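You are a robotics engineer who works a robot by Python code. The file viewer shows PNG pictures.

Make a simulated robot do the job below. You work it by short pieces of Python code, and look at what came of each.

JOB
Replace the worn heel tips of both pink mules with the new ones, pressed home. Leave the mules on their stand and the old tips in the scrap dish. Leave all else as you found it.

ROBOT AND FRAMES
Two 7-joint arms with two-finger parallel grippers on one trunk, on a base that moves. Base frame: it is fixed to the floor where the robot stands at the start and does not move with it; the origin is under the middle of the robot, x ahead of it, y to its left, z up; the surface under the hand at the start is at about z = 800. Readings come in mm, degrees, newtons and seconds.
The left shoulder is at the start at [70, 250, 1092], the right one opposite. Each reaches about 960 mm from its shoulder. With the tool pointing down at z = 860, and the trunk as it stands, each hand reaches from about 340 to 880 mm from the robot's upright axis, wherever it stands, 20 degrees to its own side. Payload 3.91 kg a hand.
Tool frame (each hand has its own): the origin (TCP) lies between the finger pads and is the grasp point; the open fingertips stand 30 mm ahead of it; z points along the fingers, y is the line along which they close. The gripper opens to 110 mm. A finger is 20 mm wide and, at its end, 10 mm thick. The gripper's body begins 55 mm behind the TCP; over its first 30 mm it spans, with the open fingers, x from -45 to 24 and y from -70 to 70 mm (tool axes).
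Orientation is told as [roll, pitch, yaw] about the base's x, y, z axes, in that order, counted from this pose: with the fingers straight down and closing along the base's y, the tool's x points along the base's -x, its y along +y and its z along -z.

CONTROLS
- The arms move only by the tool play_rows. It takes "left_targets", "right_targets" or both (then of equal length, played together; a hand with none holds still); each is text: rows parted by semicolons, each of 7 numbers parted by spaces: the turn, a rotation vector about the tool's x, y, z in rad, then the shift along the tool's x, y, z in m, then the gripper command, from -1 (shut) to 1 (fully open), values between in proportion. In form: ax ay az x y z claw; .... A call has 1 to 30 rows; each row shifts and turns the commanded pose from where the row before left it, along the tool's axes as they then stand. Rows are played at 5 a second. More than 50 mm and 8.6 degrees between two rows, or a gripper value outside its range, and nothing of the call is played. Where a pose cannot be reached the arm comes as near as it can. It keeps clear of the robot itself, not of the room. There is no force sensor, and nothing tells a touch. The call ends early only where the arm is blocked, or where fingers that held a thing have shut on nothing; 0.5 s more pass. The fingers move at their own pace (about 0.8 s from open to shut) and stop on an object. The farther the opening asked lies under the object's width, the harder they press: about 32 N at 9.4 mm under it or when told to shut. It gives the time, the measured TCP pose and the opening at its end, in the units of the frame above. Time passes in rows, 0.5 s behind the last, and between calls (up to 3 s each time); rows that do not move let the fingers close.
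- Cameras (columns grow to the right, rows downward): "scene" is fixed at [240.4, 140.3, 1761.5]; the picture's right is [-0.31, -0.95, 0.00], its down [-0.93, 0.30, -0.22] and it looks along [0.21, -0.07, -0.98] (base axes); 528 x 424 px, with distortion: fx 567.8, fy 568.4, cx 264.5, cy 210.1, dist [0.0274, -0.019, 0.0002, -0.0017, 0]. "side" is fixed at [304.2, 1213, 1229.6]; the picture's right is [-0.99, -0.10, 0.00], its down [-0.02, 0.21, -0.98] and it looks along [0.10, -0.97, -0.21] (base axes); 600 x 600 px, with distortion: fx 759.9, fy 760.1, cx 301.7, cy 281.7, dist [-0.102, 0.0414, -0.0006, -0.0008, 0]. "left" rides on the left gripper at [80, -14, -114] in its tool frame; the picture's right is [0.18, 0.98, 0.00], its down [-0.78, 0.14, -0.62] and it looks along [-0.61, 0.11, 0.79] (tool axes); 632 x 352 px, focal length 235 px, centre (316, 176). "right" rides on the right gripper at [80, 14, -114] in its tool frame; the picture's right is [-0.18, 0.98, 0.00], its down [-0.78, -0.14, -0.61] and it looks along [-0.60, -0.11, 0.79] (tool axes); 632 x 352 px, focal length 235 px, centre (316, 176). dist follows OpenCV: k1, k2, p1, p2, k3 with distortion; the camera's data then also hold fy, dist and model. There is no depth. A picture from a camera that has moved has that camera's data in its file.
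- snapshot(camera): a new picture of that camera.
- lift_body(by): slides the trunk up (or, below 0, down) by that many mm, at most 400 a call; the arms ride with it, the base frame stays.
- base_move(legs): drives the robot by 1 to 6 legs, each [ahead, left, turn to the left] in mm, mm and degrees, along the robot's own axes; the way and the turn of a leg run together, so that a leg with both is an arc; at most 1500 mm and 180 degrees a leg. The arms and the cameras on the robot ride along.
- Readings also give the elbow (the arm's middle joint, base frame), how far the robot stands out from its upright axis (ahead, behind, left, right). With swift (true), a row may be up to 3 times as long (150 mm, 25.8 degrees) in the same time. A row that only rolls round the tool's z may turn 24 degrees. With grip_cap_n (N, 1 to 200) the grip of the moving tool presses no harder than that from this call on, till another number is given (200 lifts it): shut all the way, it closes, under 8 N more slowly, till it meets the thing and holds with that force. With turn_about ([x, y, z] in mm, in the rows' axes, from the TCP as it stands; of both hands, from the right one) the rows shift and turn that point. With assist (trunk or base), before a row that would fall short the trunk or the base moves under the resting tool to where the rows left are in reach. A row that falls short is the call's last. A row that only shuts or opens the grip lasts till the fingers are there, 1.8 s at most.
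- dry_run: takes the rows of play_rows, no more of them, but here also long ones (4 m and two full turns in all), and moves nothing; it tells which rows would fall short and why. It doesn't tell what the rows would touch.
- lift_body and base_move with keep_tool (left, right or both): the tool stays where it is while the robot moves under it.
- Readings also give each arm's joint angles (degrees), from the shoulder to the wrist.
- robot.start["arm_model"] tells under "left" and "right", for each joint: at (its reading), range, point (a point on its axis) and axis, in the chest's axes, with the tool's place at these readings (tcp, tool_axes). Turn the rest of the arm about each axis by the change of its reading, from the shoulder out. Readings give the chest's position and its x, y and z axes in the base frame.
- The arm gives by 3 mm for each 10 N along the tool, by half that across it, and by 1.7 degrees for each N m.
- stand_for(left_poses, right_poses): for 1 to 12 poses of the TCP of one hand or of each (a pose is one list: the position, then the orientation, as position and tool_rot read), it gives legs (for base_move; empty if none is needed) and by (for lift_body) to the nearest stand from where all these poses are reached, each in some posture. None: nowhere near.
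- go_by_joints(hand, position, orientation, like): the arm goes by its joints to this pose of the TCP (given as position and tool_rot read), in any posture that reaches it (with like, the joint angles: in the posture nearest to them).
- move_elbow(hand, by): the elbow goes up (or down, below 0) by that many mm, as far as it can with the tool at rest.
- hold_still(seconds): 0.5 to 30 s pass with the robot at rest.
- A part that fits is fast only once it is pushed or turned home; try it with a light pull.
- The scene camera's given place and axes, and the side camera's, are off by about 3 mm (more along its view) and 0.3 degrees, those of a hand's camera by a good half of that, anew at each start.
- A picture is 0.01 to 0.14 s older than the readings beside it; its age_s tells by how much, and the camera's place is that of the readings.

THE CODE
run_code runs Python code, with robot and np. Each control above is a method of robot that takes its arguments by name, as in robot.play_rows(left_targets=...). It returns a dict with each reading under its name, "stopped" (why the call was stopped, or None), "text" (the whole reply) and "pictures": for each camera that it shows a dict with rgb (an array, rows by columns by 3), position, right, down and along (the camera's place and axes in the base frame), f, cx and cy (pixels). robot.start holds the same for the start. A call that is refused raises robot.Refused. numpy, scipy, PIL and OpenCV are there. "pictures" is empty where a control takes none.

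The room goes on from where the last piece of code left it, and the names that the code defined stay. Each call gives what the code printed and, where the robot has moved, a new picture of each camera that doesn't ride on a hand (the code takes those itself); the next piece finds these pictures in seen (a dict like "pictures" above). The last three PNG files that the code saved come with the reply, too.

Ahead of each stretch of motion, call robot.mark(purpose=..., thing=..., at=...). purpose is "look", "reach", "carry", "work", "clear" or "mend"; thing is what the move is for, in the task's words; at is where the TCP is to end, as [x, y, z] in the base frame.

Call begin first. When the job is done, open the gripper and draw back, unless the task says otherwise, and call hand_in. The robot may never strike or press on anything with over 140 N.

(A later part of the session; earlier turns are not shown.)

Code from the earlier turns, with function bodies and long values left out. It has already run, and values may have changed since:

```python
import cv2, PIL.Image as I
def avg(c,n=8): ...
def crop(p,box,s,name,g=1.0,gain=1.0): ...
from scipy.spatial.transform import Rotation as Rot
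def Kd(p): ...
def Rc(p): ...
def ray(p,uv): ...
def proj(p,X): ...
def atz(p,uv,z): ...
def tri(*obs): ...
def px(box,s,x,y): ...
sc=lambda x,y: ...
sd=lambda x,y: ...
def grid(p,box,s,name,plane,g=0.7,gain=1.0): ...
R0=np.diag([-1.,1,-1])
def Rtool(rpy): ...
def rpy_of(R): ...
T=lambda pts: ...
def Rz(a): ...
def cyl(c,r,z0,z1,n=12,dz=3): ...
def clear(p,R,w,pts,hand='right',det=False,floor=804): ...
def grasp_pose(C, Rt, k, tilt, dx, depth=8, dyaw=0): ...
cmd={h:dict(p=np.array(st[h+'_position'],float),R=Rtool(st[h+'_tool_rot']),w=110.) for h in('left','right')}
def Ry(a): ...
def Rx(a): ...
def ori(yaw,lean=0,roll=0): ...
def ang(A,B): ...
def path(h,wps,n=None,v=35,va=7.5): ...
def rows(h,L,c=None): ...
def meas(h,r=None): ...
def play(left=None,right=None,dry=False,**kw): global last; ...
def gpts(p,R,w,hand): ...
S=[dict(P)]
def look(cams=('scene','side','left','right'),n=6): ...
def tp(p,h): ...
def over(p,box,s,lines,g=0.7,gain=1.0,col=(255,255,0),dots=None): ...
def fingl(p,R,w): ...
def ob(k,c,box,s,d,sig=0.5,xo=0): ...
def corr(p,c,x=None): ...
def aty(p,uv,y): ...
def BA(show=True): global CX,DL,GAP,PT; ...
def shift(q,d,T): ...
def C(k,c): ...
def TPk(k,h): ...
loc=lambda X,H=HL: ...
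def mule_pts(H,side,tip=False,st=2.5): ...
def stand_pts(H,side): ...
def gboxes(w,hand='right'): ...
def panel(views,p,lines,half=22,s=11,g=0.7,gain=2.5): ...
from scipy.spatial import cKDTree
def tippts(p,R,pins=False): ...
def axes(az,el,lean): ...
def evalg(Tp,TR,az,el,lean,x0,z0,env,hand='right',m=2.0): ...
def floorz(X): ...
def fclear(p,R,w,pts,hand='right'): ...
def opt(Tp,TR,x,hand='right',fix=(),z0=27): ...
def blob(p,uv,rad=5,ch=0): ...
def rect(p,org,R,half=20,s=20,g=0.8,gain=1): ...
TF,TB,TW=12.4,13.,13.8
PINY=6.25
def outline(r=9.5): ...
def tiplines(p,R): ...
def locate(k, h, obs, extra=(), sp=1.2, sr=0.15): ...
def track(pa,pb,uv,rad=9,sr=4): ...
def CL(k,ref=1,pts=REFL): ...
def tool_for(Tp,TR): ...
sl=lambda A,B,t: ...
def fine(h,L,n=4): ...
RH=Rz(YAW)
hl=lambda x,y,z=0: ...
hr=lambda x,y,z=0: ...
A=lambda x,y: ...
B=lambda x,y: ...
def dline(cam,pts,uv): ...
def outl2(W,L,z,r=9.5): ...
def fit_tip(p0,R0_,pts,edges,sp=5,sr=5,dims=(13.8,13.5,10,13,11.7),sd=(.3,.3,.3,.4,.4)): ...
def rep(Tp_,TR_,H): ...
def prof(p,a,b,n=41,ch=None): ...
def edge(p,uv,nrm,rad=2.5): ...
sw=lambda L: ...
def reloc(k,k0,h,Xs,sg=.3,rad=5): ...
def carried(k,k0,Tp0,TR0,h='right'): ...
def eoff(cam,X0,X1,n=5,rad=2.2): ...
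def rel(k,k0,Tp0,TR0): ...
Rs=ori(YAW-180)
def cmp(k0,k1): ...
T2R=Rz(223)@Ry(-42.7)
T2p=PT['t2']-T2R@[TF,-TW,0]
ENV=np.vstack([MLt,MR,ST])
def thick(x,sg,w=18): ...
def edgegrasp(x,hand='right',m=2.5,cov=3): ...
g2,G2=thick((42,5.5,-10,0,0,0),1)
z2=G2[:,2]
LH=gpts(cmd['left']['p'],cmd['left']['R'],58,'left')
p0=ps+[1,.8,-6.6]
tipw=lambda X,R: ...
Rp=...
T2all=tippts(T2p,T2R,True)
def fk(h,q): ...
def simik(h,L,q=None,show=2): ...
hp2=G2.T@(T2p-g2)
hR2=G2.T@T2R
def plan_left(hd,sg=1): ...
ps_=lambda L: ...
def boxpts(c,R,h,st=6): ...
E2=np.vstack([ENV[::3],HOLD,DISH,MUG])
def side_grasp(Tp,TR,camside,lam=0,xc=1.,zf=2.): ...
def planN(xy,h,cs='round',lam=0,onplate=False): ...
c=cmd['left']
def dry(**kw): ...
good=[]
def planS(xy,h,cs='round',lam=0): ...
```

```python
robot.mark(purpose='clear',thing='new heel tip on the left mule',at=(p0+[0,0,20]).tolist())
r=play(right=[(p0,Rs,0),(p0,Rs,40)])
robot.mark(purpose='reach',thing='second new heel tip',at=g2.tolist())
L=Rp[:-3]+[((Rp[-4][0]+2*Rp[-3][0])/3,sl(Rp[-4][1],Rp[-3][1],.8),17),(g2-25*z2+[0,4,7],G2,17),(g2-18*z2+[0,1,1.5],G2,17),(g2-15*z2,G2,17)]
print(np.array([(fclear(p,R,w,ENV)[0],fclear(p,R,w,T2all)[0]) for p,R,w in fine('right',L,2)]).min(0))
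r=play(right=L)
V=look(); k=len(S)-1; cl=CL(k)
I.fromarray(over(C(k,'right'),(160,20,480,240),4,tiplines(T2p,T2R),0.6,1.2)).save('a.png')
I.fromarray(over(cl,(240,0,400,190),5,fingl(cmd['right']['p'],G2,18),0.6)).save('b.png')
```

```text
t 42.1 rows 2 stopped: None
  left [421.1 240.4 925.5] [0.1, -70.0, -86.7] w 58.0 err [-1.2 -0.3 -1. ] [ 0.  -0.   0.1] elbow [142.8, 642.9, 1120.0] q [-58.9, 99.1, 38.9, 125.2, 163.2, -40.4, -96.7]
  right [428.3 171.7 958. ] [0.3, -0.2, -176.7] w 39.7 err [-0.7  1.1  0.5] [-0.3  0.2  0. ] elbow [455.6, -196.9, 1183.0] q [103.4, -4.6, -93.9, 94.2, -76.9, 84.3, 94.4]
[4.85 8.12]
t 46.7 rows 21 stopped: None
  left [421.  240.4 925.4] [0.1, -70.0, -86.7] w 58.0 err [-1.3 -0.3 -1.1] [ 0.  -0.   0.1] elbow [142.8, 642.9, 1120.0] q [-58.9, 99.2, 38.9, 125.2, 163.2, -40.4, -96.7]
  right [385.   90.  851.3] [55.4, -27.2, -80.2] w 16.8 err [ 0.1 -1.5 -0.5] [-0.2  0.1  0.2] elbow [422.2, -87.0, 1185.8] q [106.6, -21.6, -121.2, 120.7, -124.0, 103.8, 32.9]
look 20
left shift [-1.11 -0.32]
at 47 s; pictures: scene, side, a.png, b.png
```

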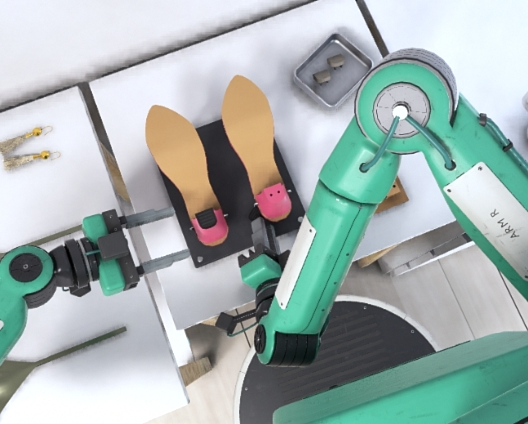

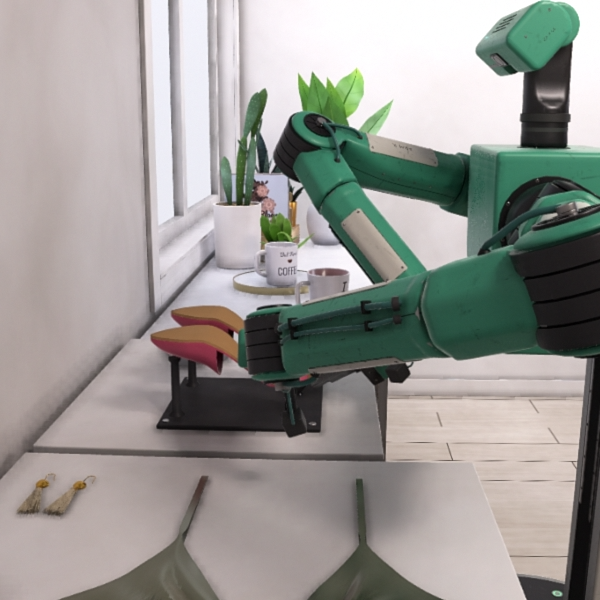

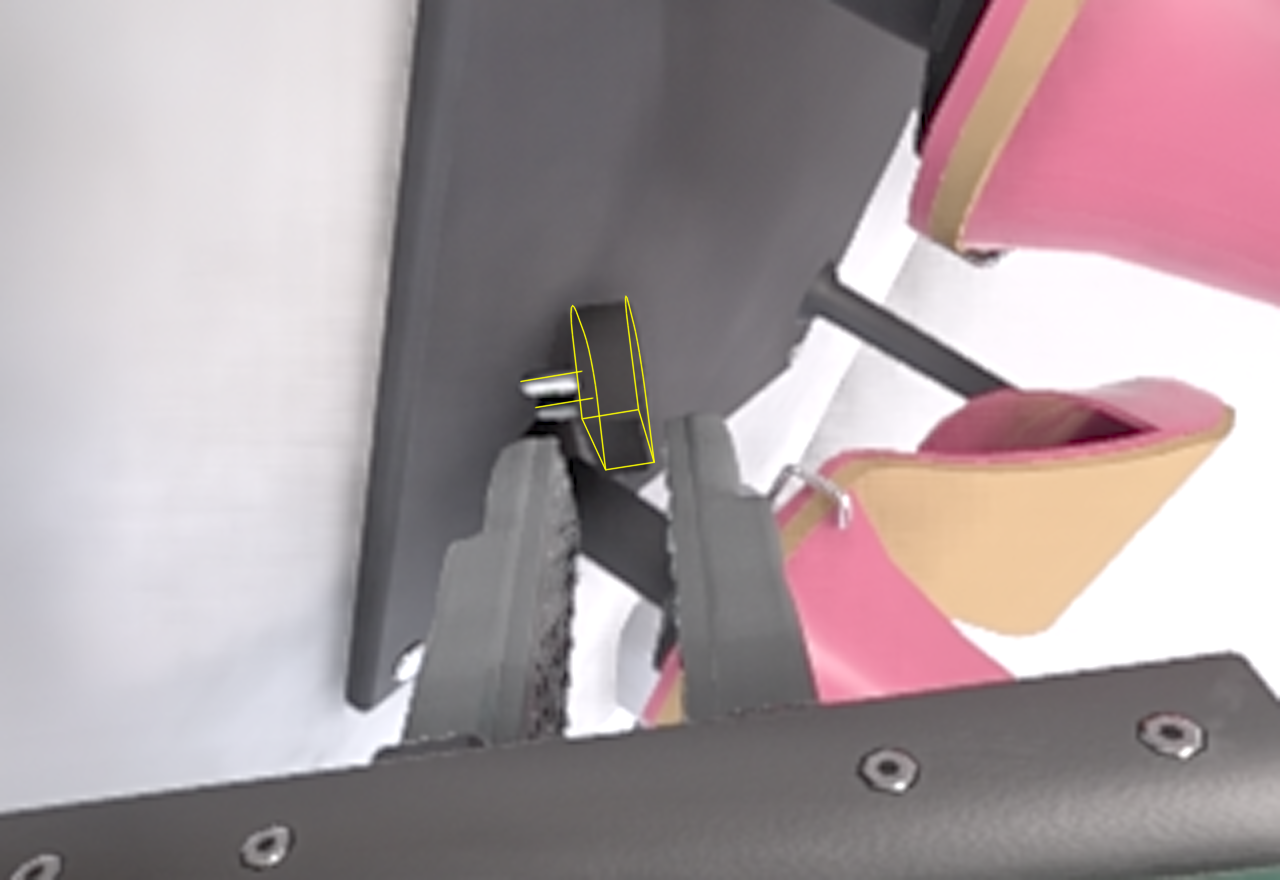

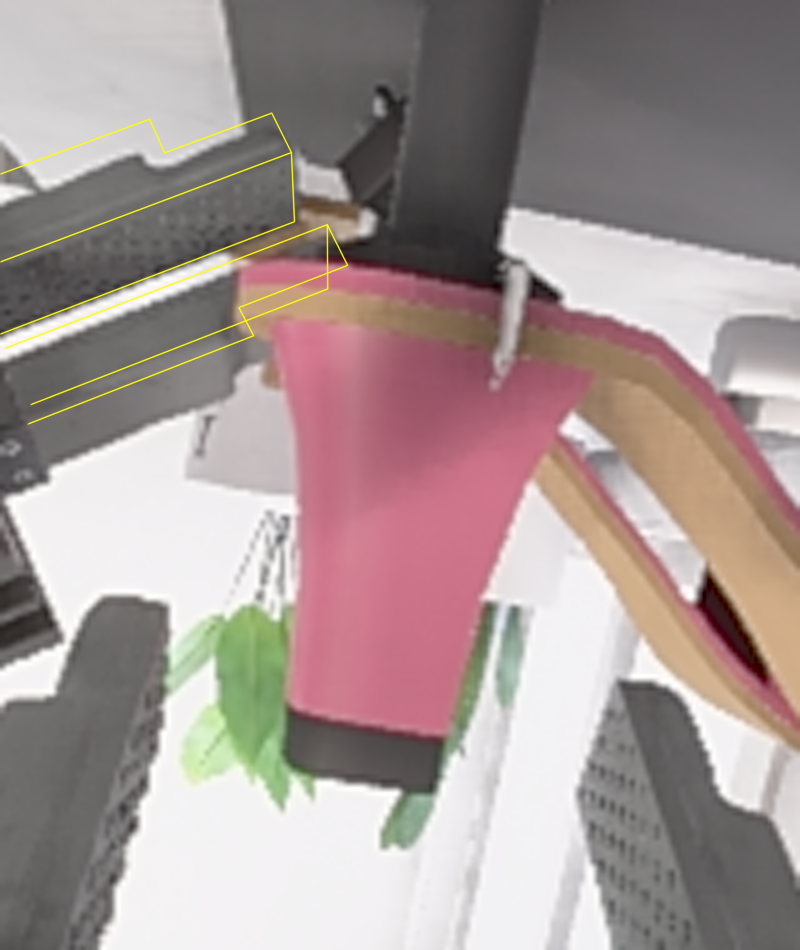

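```python
q=C(20,'right'); box=(280,85,340,145)
I.fromarray(np.hstack([over(q,box,12,tiplines(T2p,T2R),0.7,2),crop(q,box,12,None,0.8,2.5)])).save('a.png')
p_,R_=TPk(20,'right'); print(p_,cmd['right']['p'],R_.T@(T2p-p_),hp2+[0,0,15])
I.fromarray(over(cl,(270,5,330,65),12,fingl(p_,R_,18)+tiplines(T2p,T2R),0.6)).save('b.png')
```

```text
[384.99  91.37 852.23] [384.89  91.54 851.8 ] [ 6.69 -5.19 55.89] [ 6.25 -5.   55.78]
at 47 s; pictures: a.png, b.png
```

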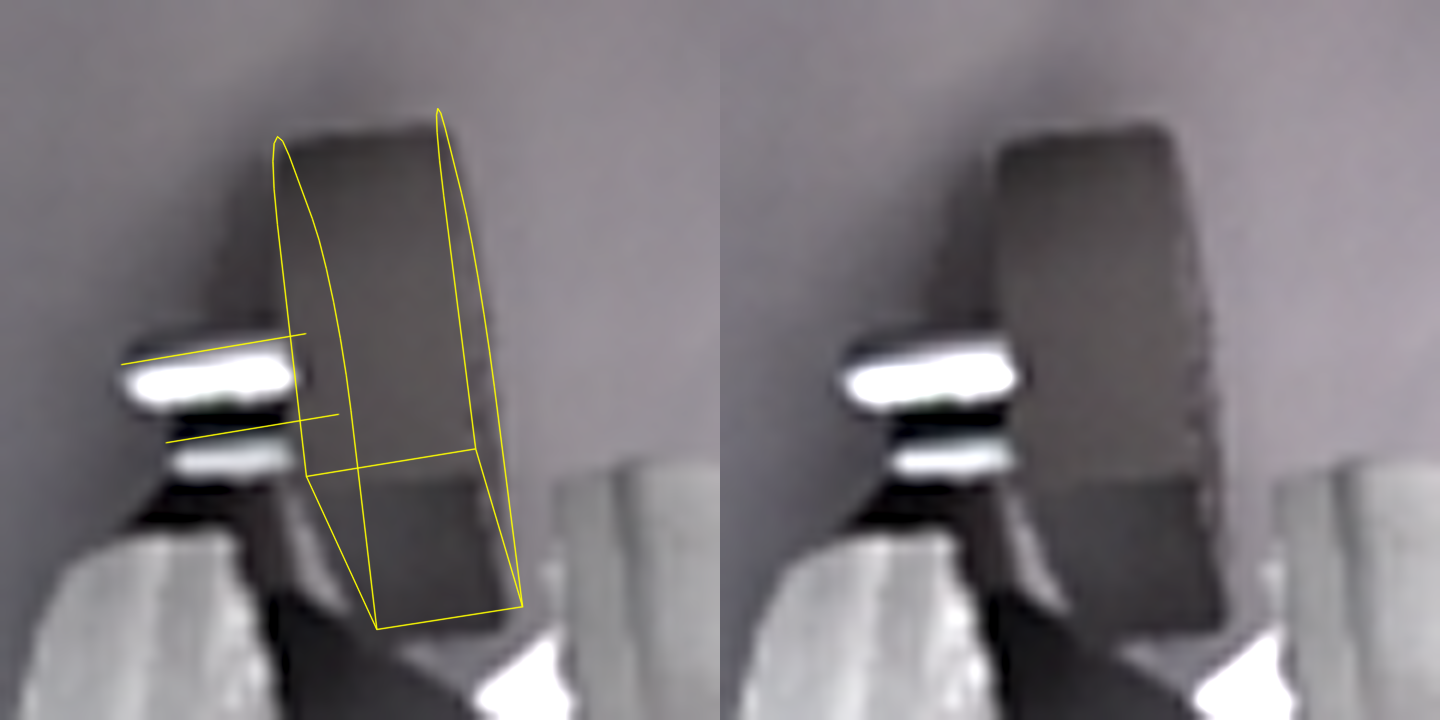

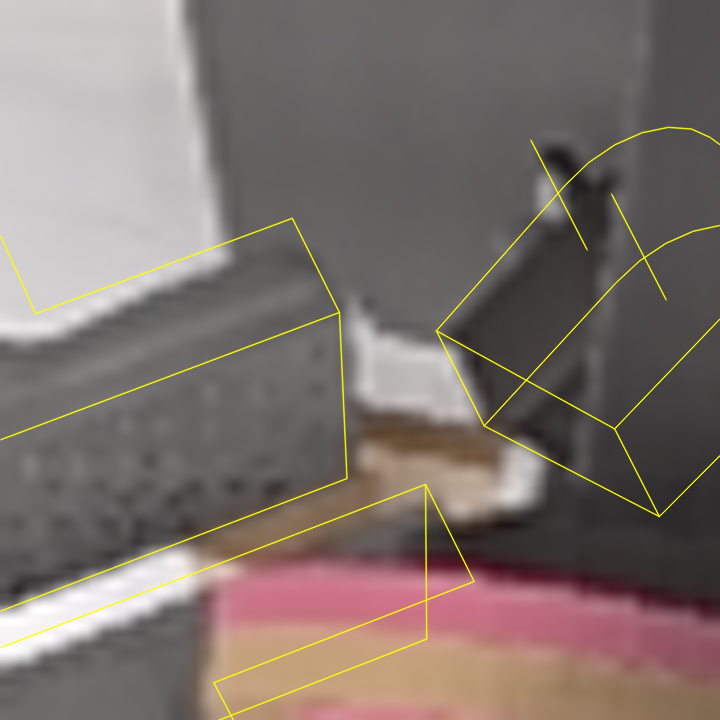

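```python
g2b=g2-0.9*G2[:,0]-0.2*z2
r=play(right=[(g2b-s*z2,G2,17) for s in(9,3.5,0,0)]+[(g2b,G2,0)],grip_cap_n=20)
V=look(('left','right')); k=len(S)-1; cl=CL(k)
q=C(k,'right'); box=(280,90,340,150)
I.fromarray(np.hstack([over(q,box,12,tiplines(T2p,T2R),0.7,1.6),over(cl,(270,5,330,65),12,tiplines(T2p,T2R),0.6)])).save('a.png')
```

```text
t 48.2 rows 5 stopped: None
  left [420.9 240.5 925.4] [0.1, -70.0, -86.7] w 58.0 err [-1.4 -0.2 -1.1] [ 0.  -0.   0.1] elbow [142.8, 642.9, 1120.0] q [-58.9, 99.2, 38.9, 125.2, 163.2, -40.4, -96.7]
  right [396.8  89.6 843.7] [55.4, -26.9, -80.1] w 9.8 err [-0.9  0.6 -1.1] [0.1 0.2 0.3] elbow [426.4, -93.5, 1182.6] q [106.3, -20.7, -122.6, 119.8, -125.4, 102.1, 32.4]
look 21
left shift [6.03 0.72]
at 48 s; pictures: scene, side, a.png
```

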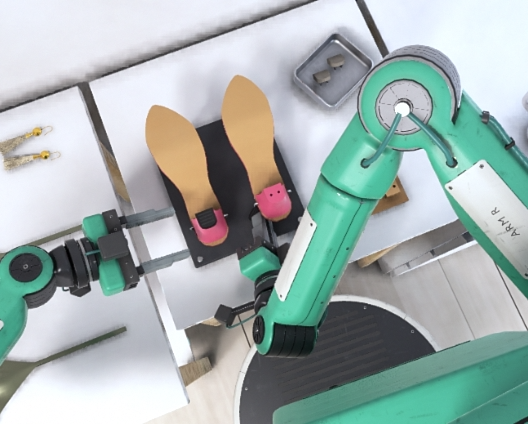

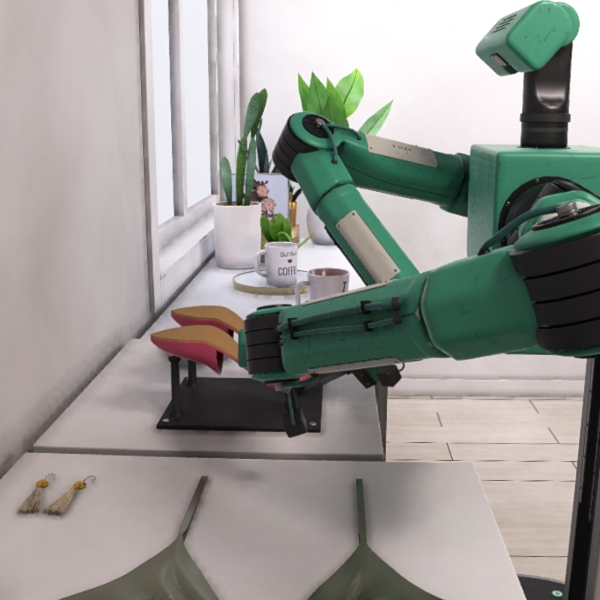

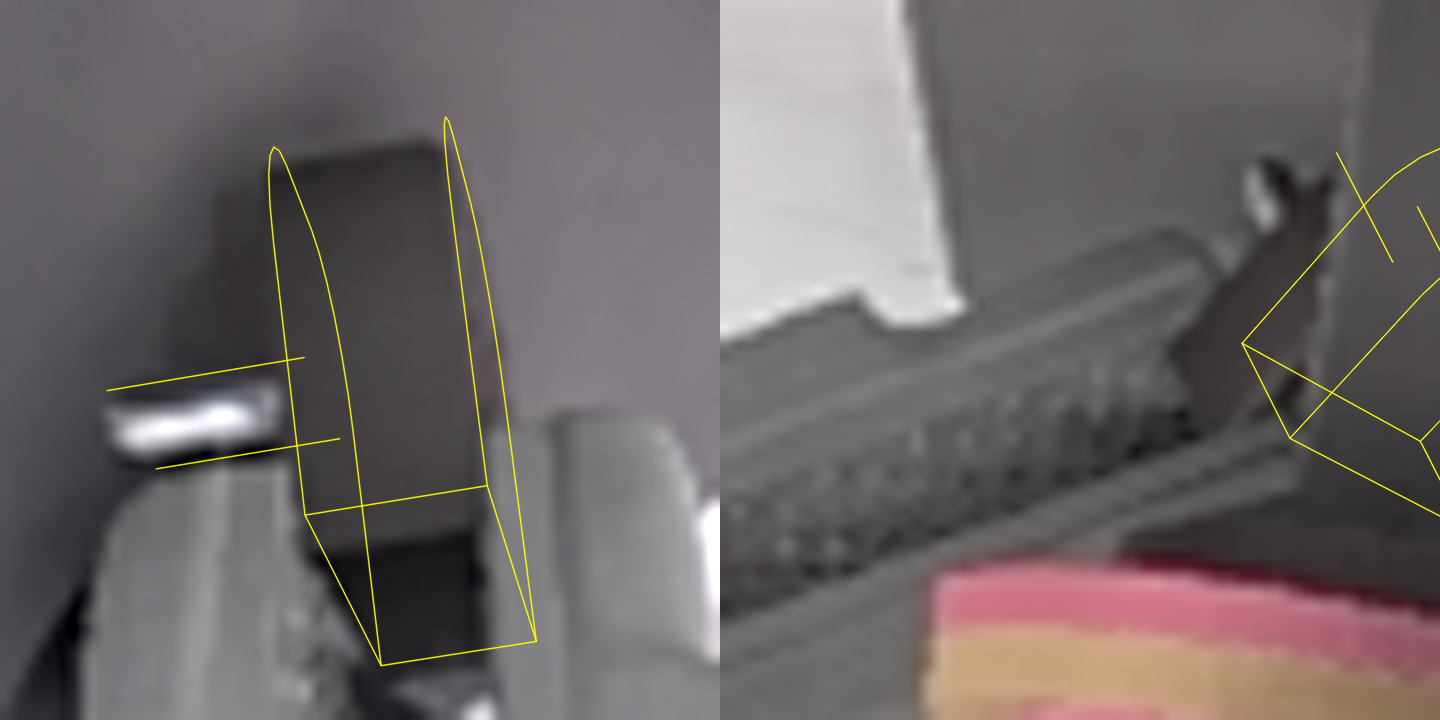

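```python
REFL=[(520,140),(440,100),(450,58),(610,22)]
cl=CL(21,1,REFL); A2=lambda x,y:px((280,90),12,x,y); t2=lambda *v:T2p+T2R@np.array(v,float)
B2=lambda x,y:px((270,5),12,x-720,y)
print(proj(cl,t2(TF,-TW,0)),B2(1168,348))
cl['cx']+=(B2(1168,348)-proj(cl,t2(TF,-TW,0))[0])[0]; cl['cy']+=(B2(1168,348)-proj(cl,t2(TF,-TW,0))[0])[1]
p_,R_=locate(21,'right',[(t2(TF,-13.6,0),A2(312,555),.5),(t2(TF,-13.2,10),A2(484,526),.5),(t2(0,-PINY,-11.3),A2(105,425),.6)],[(cl,[10,-5.4,30],B2(1222,275),.6)],sp=2)
print(p_,g2b,R_.T@(T2p-p_),hp2)
hp2=R_.T@(T2p-p_); hR2=G2.T@T2R
print('pad corner in tip frame',hR2.T@(np.array([10,0,30])-hp2))
TRh=Rz(8)@T2R; Tph=np.array([432,135,972.]); Rh=TRh@hR2.T; ph=Tph-Rh@hp2
Rp=[(g2b+np.array(d),G2,0) for d in([-1,2,2.5],[-5,10,7],[-11,20,15],[-16,26,32])]
sv=dict(cmd['right']); cmd['right']=dict(p=Rp[-1][0],R=G2,w=0)
Rp+=path('right',[(g2b+[-15,27,90],sl(G2,Rh,.5),0),(g2b+[-8,32,130],sl(G2,Rh,.8),0),(ph,Rh,0)],v=28); cmd['right']=sv
tree=cKDTree(ENV)
print(np.array([(*fclear(p,R,10,ENV),tree.query(tippts(p+R@hp2,R@hR2,True))[0].min()) for p,R,w in fine('right',Rp,2)]).round(1).T)
qh,Qh=side_grasp(Tph,TRh,'round',0,-4)
Lp=path('left',[(tipw([440,205,965],sl(c['R'],Qh,.4)),sl(c['R'],Qh,.4),48),(qh-25*Qh[:,2],Qh,38)],n=len(Rp))
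for (p,R,w),(a,b,_) in zip(Lp,Rp): print(round(fclear(p,R,w,ENV,'left')[0],1),round(fclear(p,R,w,np.vstack([gpts(a,b,10,'right'),tippts(a+b@hp2,b@hR2)]),'left')[0],1),end=' | ')
print(); print(clear(qh,Qh,27,gpts(ph,Rh,10,'right'),'left',True))
print(dry(right=Rp+Rp[-1:],left=Lp+[(qh,Qh,38)]))
```

```text
left shift [-0.39  0.01]
[[306.59  32.4 ]] [306.88  33.54]
locate 21 right [-0.95  2.76 -0.48  0.   -0.01  0.01] res [-0.7 -0.1  0.6  0.4  1.9  0.3  0.8  2.4]
[395.97  91.22 844.62] [397.69  89.02 844.75] [ 4.71 -5.06 42.66] [ 6.25 -5.   40.78]
pad corner in tip frame [  5.87 -12.4    5.06]
[[  5.6   5.4   7.1   9.7  12.7  16.1  18.1  17.1  17.7  19.4  21.   25.   25.   25.   25.   25.   25.   25.   25.   25.   25.   25.   25.   25. ]
 [  7.5   8.7  11.   13.2  17.2  21.2  29.7  38.2  42.7  47.2  57.2  67.1  77.   86.9  96.7 106.6 116.4 126.2 135.3 144.3 150.2 156.  158.4 160.8]
 [  2.    2.8   7.3  11.8  14.9  14.1  11.3  11.1  11.1  11.2  13.1  16.4  20.5  22.   22.8  22.5  21.1  19.6  20.3  23.3  24.6  27.4  28.7  30.2]]
25 25 | 25 25 | 25 25 | 25 25 | 25 25 | 25 25 | 25 25 | 25 25 | 25 25 | 25 25 | 25 17.2 | 25 9.2 | 
(np.float64(1.1), array([428., 150., 991.]), 0, np.float64(160.0))
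every row is in reach
at 48 s; pictures: scene, side
```

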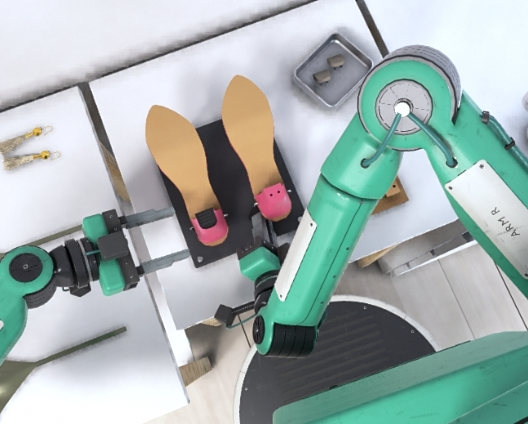

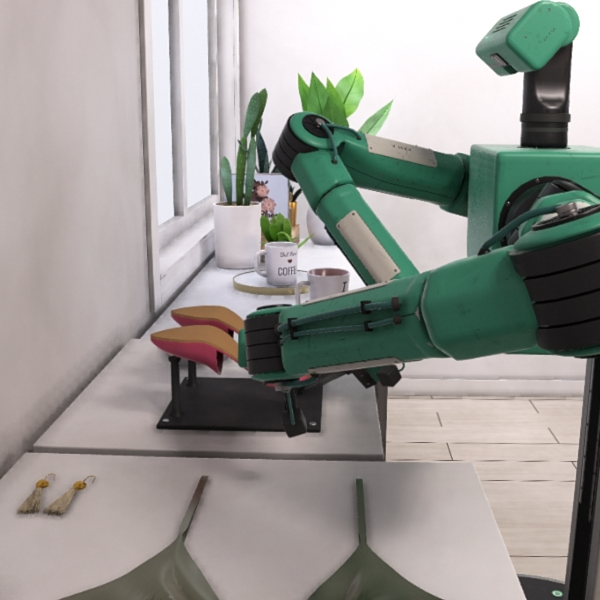

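```python
qh,Qh=side_grasp(Tph,TRh,'round',0,-5.5)
Lp=path('left',[(tipw([440,205,965],sl(c['R'],Qh,.4)),sl(c['R'],Qh,.4),48),(qh-27*Qh[:,2],Qh,36)],n=len(Rp))
robot.mark(purpose='carry',thing='second new heel tip, to the left hand',at=ph.tolist())
r=play(left=Lp,right=Rp)
V=look(); k=len(S)-1
p_,R_=TPk(k,'right'); Tp_,TR_=p_+R_@hp2,R_@hR2
I.fromarray(over(C(k,'left'),(200,30,440,230),5,tiplines(Tp_,TR_),0.6,1.1)).save('a.png')
I.fromarray(over(C(k,'right'),(220,30,460,230),5,tiplines(Tp_,TR_)+fingl(*TPk(k,'left'),37),0.6,1.1)).save('b.png')
```

```text
t 51.1 rows 12 stopped: None
  left [ 459.7  168.8 1011.6] [0.3, -42.6, -129.2] w 36.8 err [-0.  -0.4 -0. ] [-0.1 -0.2  0. ] elbow [299.1, 530.4, 1260.5] q [-51.0, 133.3, 48.9, 110.9, 156.2, -68.5, -93.8]
  right [ 399.2  134.3 1001. ] [55.4, -27.3, -72.2] w 9.7 err [0.6 0.8 1.6] [-0.3  0.   0.2] elbow [403.9, -139.4, 1278.6] q [119.9, -13.2, -102.6, 121.0, -117.8, 100.4, 12.9]
look 22
at 51 s; pictures: scene, side, a.png, b.png
```

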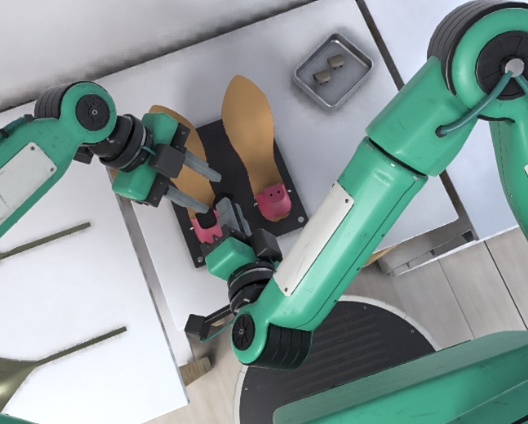

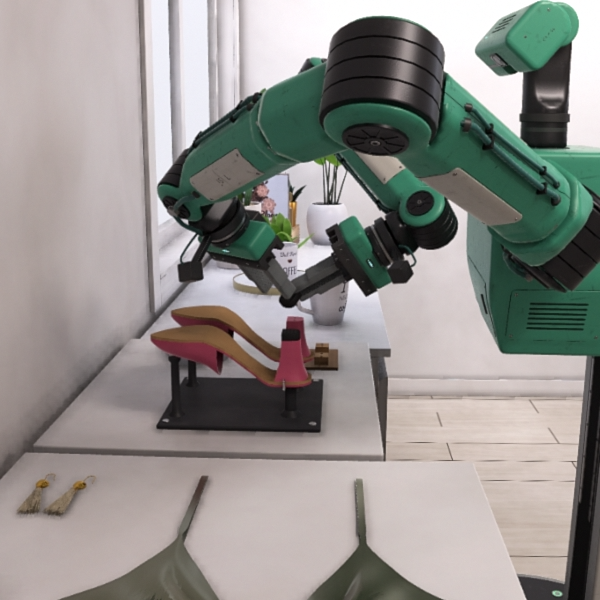

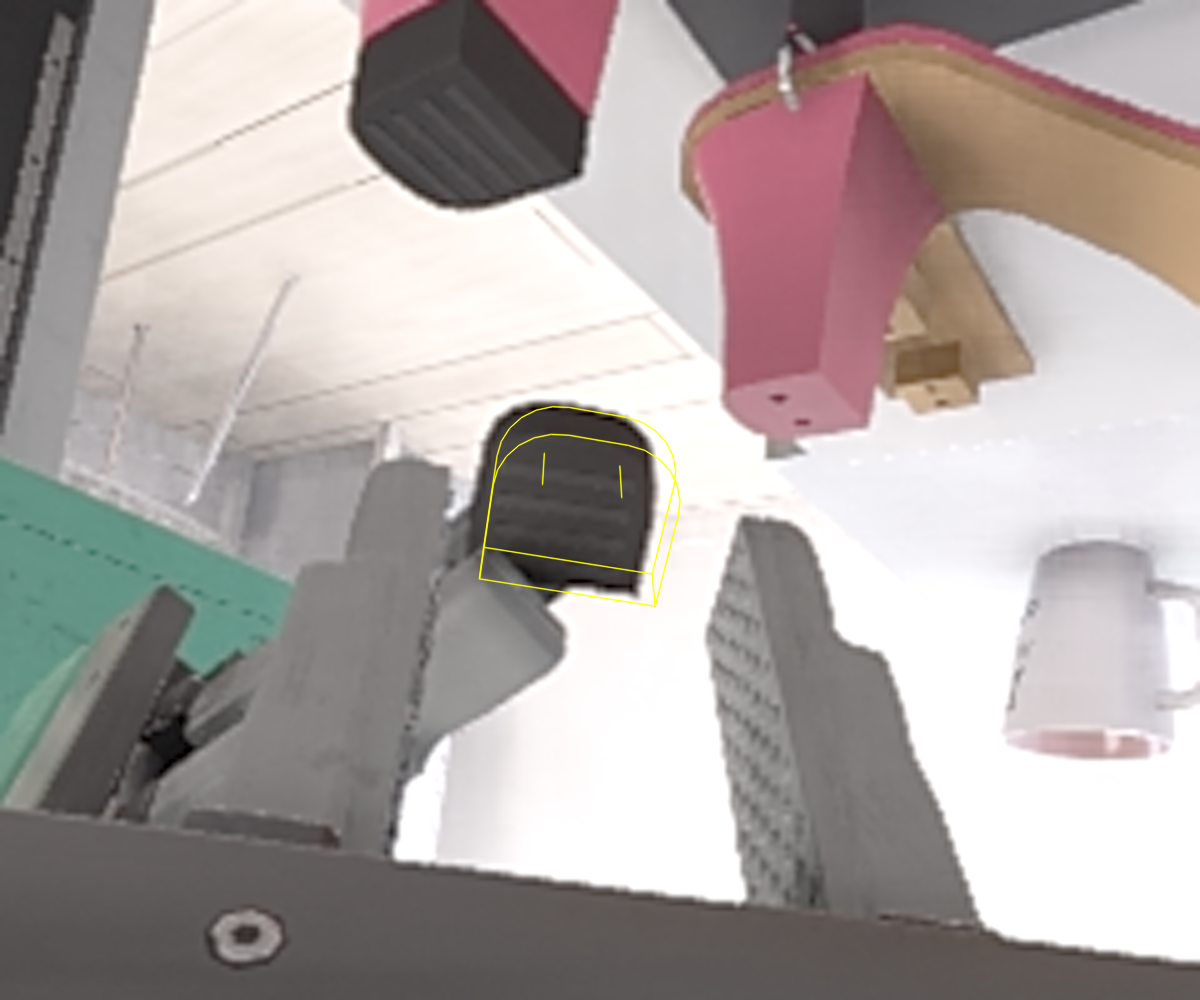

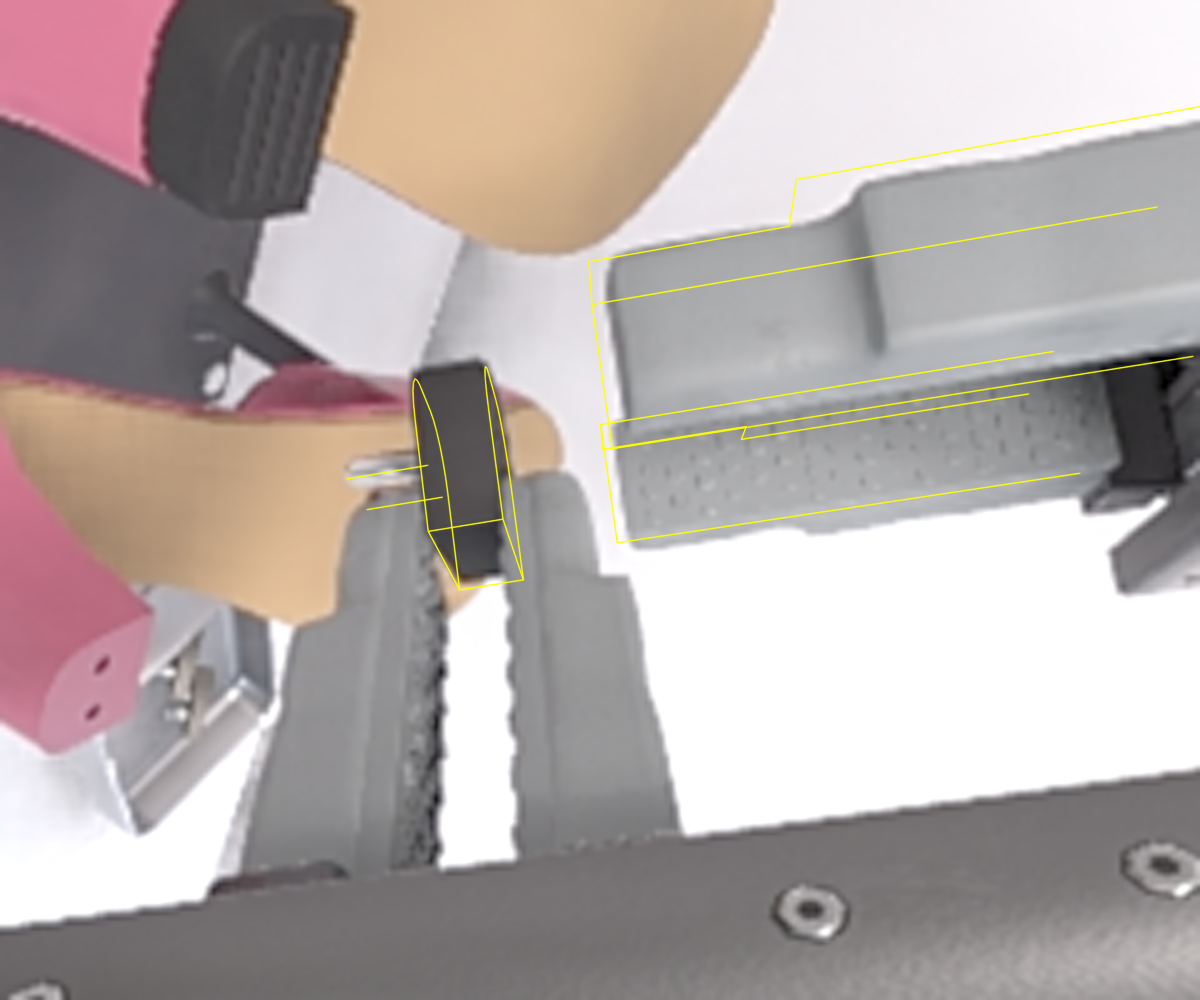

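```python
crop(S[22]['left'],(275,100,345,175),14,'a.png',0.6,1.2)
crop(S[22]['right'],(280,75,360,155),13,'b.png',0.6,1.2)
print(track(S[21]['right'],S[22]['right'],A2(395,540),4),track(S[21]['right'],S[22]['right'],A2(350,150),4))
```

```text
(array([-0.56, -0.1 ]), np.float64(0.9583340883255005)) (array([0.13, 0.23]), np.float64(0.982999324798584))
at 51 s; pictures: a.png, b.png
```

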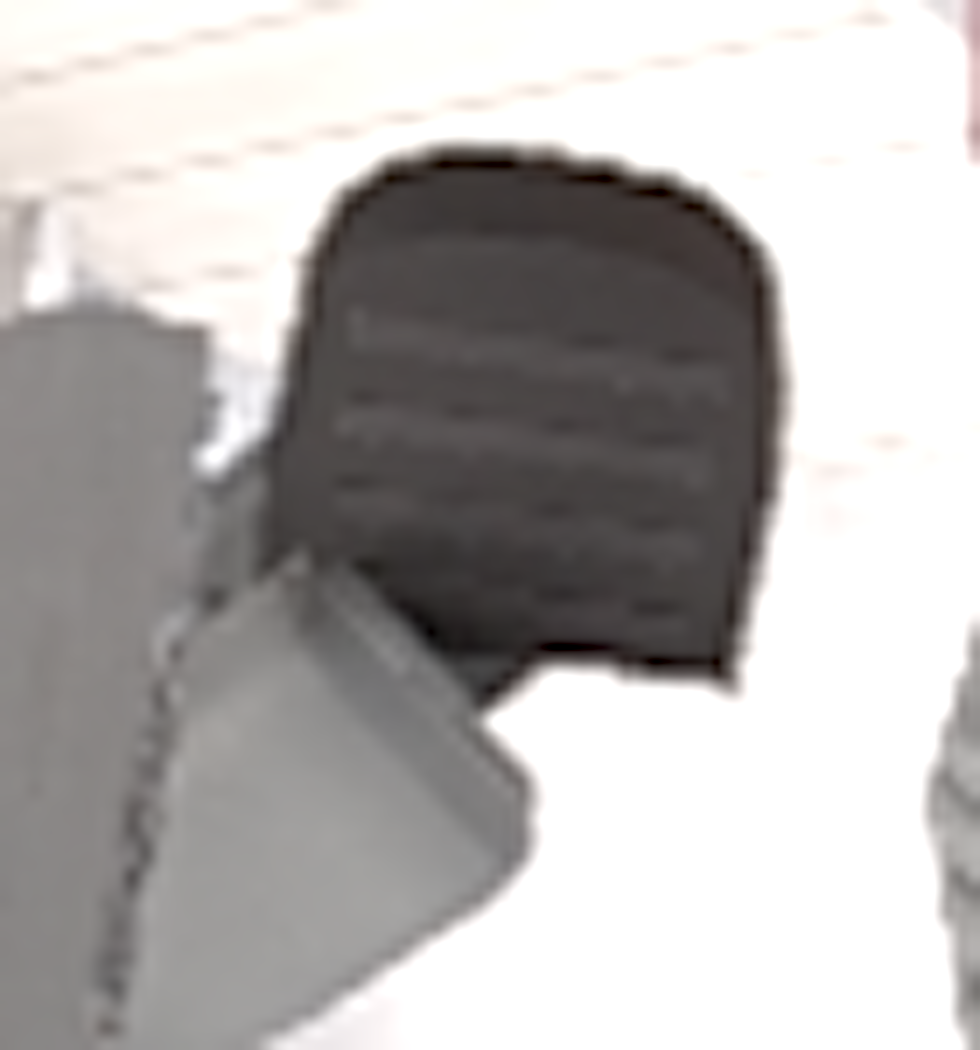

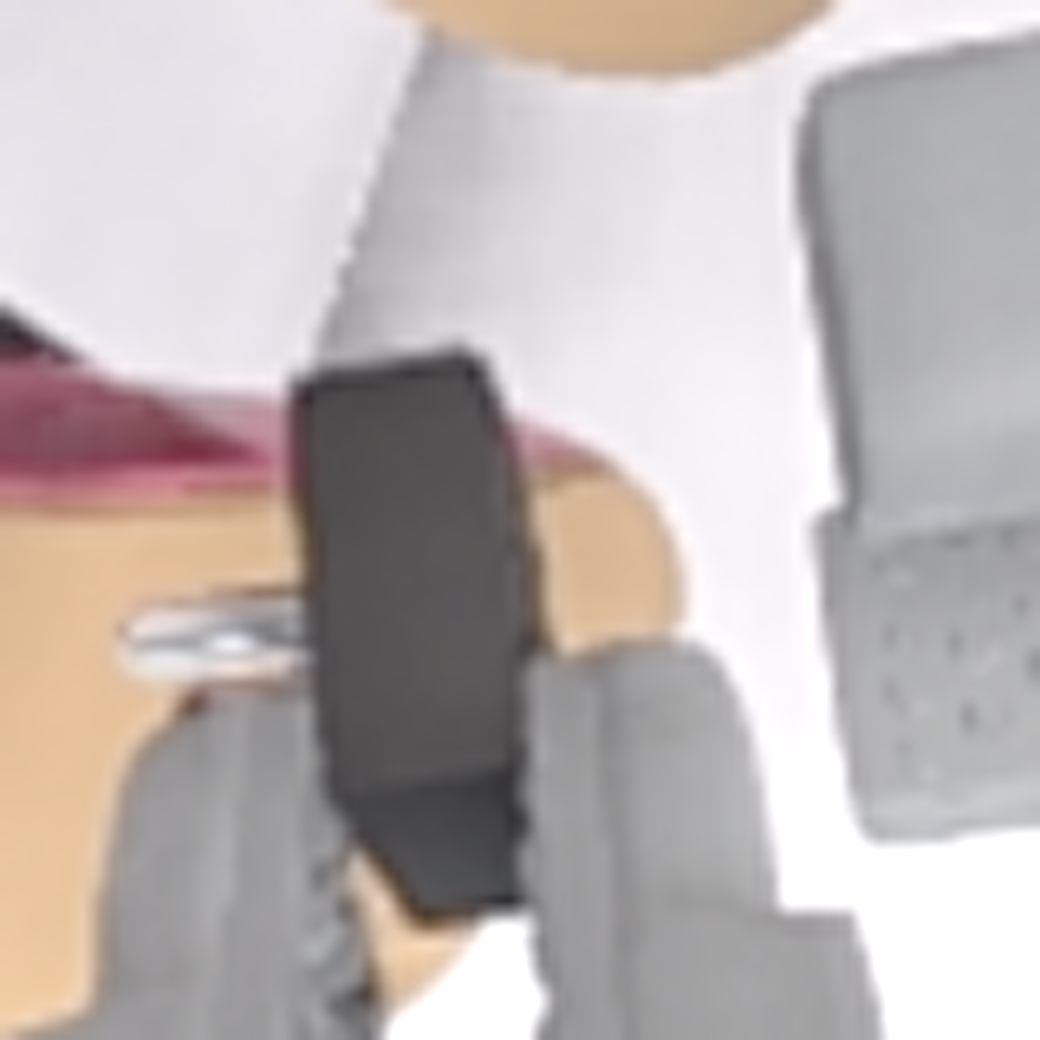

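```python
A=lambda x,y:px((275,100),14,x,y); B=lambda x,y:px((280,75),13,x,y); k=22
ql=C(k,'left'); pL,RL=TPk(k,'left'); hw=36.8/2+GAP
pR,RR=locate(k,'right',[(pL+RL@[10,hw,30],B(810,517),.5),(pL+RL@[-10,hw,30],B(855,805),.8),(pL+RL@[-10,-hw,30],B(848,545),.8)],[(ql,[10,5+8.5,30],A(303,552),1.5)],sp=2.5)
qr=C(k,'right')
pts=[(ql,'LFt',A(738,694),.4),(qr,'RFb',B(335,800),.5),(qr,'LFb',B(410,930),.4),(qr,'Rp',B(118,648),.4),(qr,'RFt',B(522,768),.6)]
ed=[(ql,'Lt',A(757,590),.3),(ql,'Lt',A(777,490),.3),(ql,'Ft',A(560,660),.3),(ql,'Ft',A(660,680),.3),(ql,'Rt',A(280,400),.4),(ql,'Rt',A(259,530),.5),(ql,'bot',A(600,158),.4),(ql,'bot',A(480,143),.4),(qr,'Rb',B(305,520),.4)]
Tp_,TR_=fit_tip(pR+RR@hp2,RR@hR2,pts,ed,sr=1.5,dims=(13.6,13.15,9.9,13.4,11.5))
print('tip in left tool',RL.T@(Tp_-pL),np.degrees(Rot.from_matrix((RL@R0).T@TR_).as_rotvec()),'in right tool',RR.T@(Tp_-pR),np.degrees(Rot.from_matrix((RR@hR2).T@TR_).as_rotvec()))
print('pad corner in tip frame',TR_.T@(pR+RR@[10,0,30]-Tp_))
for xc in(-4,-5,-6,-7):
    q_,Q_=side_grasp(Tp_,TR_,'round',0,xc); print(xc,clear(q_,Q_,27,gpts(pR,RR,10,'right'),'left',True),RL.T@(q_-pL))
I.fromarray(np.hstack([over(ql,(275,100,345,175),9,tiplines(Tp_,TR_)+fingl(pR,RR,10.5)),over(qr,(280,75,360,150),9,tiplines(Tp_,TR_)+fingl(pL,RL,38))])).save('a.png')
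```

```text
locate 22 right [-1.61 -1.1  -0.98  0.02 -0.    0.02] res [ 0.3 -1.   0.   1.1  0.2  1.5  0.5  2.8]
fit [-1.61  1.49  0.05  1.02  1.5   1.29 13.5  13.48  9.58 13.45 11.52] sd [0.2  0.15 0.14 0.65 0.67 0.67] 
res [-0.1 -0.8 -0.1 -0.9 -0.1 -0.2 -0.  -0.3  0.1 -0.6 -0.   0.1  2.   0.1  0.  -1.2  0.   0.   1. ]
tip in left tool [-3.57 -2.74 57.07] [-0.31 -0.58  2.35] in right tool [ 6.39 -4.91 41.25] [-0.44 -0.14  2.18]
pad corner in tip frame [  5.56 -10.47   4.82]
-4 (np.float64(2.9), array([427., 150., 991.]), 0, np.float64(158.8)) [ 0.76 -2.74 25.11]
-5 (np.float64(3.0), array([427., 150., 991.]), 0, np.float64(158.1)) [ 1.75 -2.78 25.12]
-6 (np.float64(3.3), array([427., 150., 991.]), 0, np.float64(157.4)) [ 2.75 -2.82 25.13]
-7 (np.float64(3.9), array([427., 150., 991.]), 0, np.float64(156.8)) [ 3.75 -2.87 25.15]
at 51 s; pictures: a.png
```

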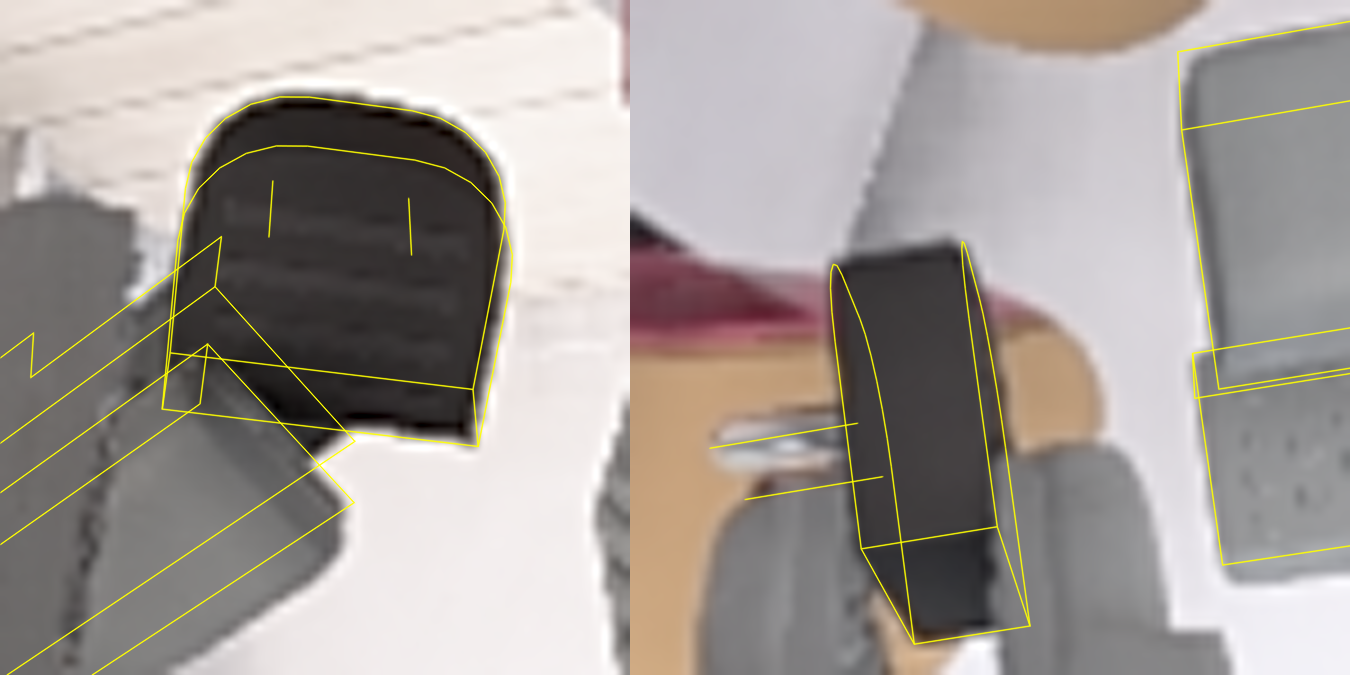

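```python
q_,Q_=side_grasp(Tp_,TR_,'round',0,-4.5,1.8); c=dict(cmd['left'])
dl=RL.T@(q_-pL); qg=c['p']+c['R']@dl; Qg=c['R']@RL.T@Q_
robot.mark(purpose='reach',thing='second new heel tip, by its sides',at=qg.tolist())
r=play(left=[(qg-s*Qg[:,2],Qg,36) for s in(21,12,4,0,0)]+[(qg,Qg,0)],grip_cap_n=200)
V=look(('left','right'))
I.fromarray(np.hstack([crop(V['left'],(270,90,370,190),7,None,0.6,1.2),crop(V['right'],(270,70,370,170),7,None,0.6,1.2)])).save('a.png')
```

```text
t 52.8 rows 6 stopped: None
  left [448.2 157.9 991.4] [-2.5, -43.6, -125.6] w 27.3 err [ 0.9 -0.4 -0.8] [-0.3  0.2  0.2] elbow [305.2, 526.8, 1255.9] q [-52.6, 133.8, 48.1, 113.1, 156.2, -65.2, -91.9]
  right [ 398.9  134.3 1000.9] [55.3, -27.1, -72.1] w 9.7 err [0.3 0.8 1.5] [-0.2  0.2  0.3] elbow [403.9, -139.4, 1278.6] q [119.9, -13.2, -102.6, 121.1, -117.9, 100.3, 12.9]
look 23
at 53 s; pictures: scene, side, a.png
```

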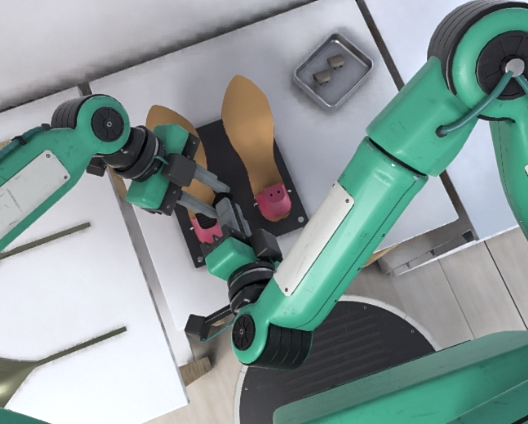

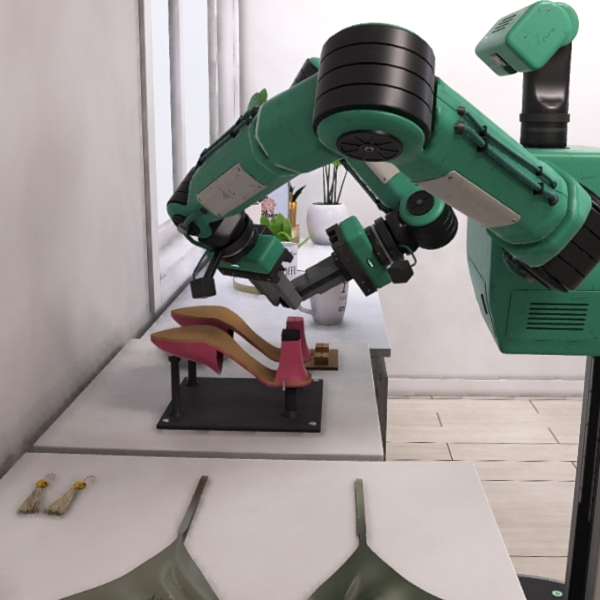

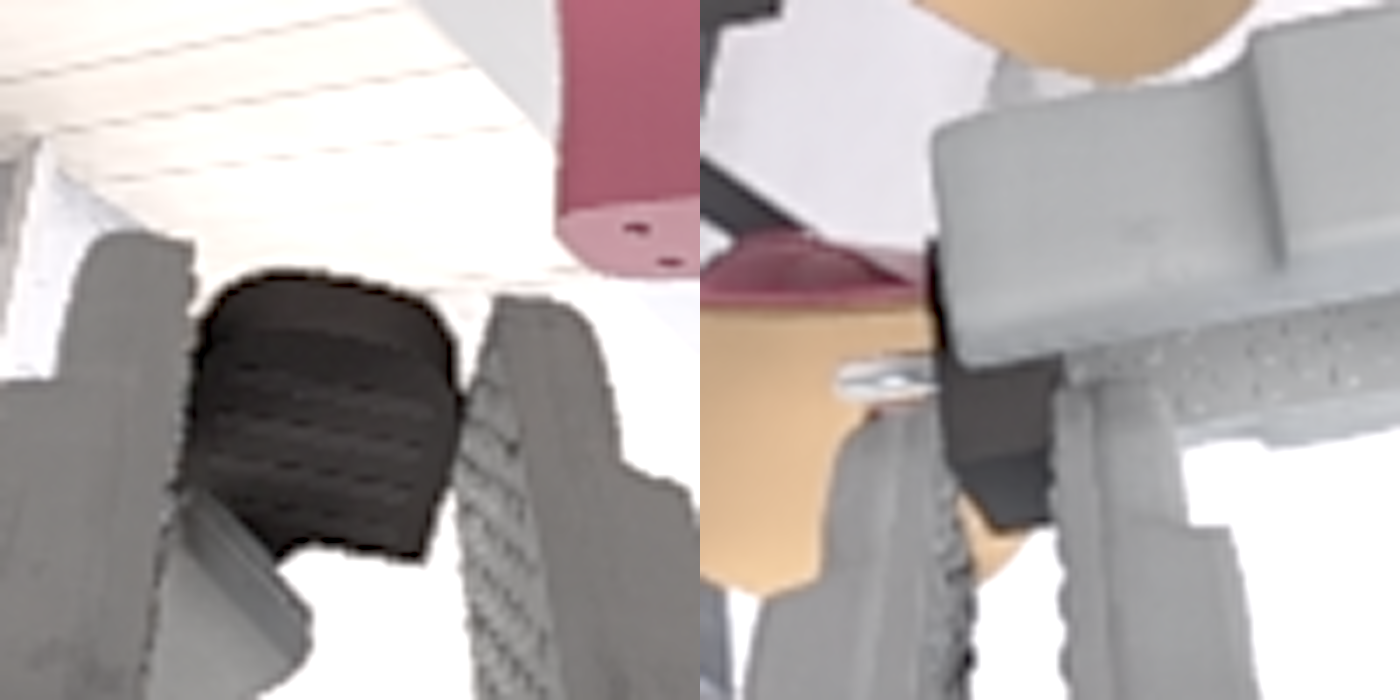

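```python
zr=Rh[:,2]
robot.mark(purpose='clear',thing='second new heel tip',at=(ph-20*zr).tolist())
r=play(right=[(ph,Rh,19),(ph-6*zr-1*Rh[:,0],Rh,19),(ph-16*zr-5*Rh[:,0],Rh,19),(ph-20*zr-10*Rh[:,0],Rh,19)])
V=look(('left','right'))
crop(V['left'],(285,115,355,185),14,'a.png',0.6,1.2)
crop(V['right'],(280,60,350,130),14,'b.png',0.6,1.2)
```

```text
t 54.2 rows 4 stopped: None
  left [446.2 157.9 991.5] [-2.6, -43.6, -125.7] w 27.3 err [-1.1 -0.4 -0.7] [-0.3  0.3  0. ] elbow [305.7, 528.7, 1258.0] q [-52.7, 133.8, 48.1, 113.1, 156.2, -65.3, -91.9]
  right [ 384.3  123.8 1015.3] [55.3, -27.2, -72.1] w 18.8 err [ 0.3 -1.2  1.3] [-0.3  0.2  0.3] elbow [396.9, -145.7, 1298.7] q [122.9, -12.6, -100.8, 123.6, -114.7, 100.5, 14.2]
look 24
at 54 s; pictures: scene, side, a.png, b.png
```

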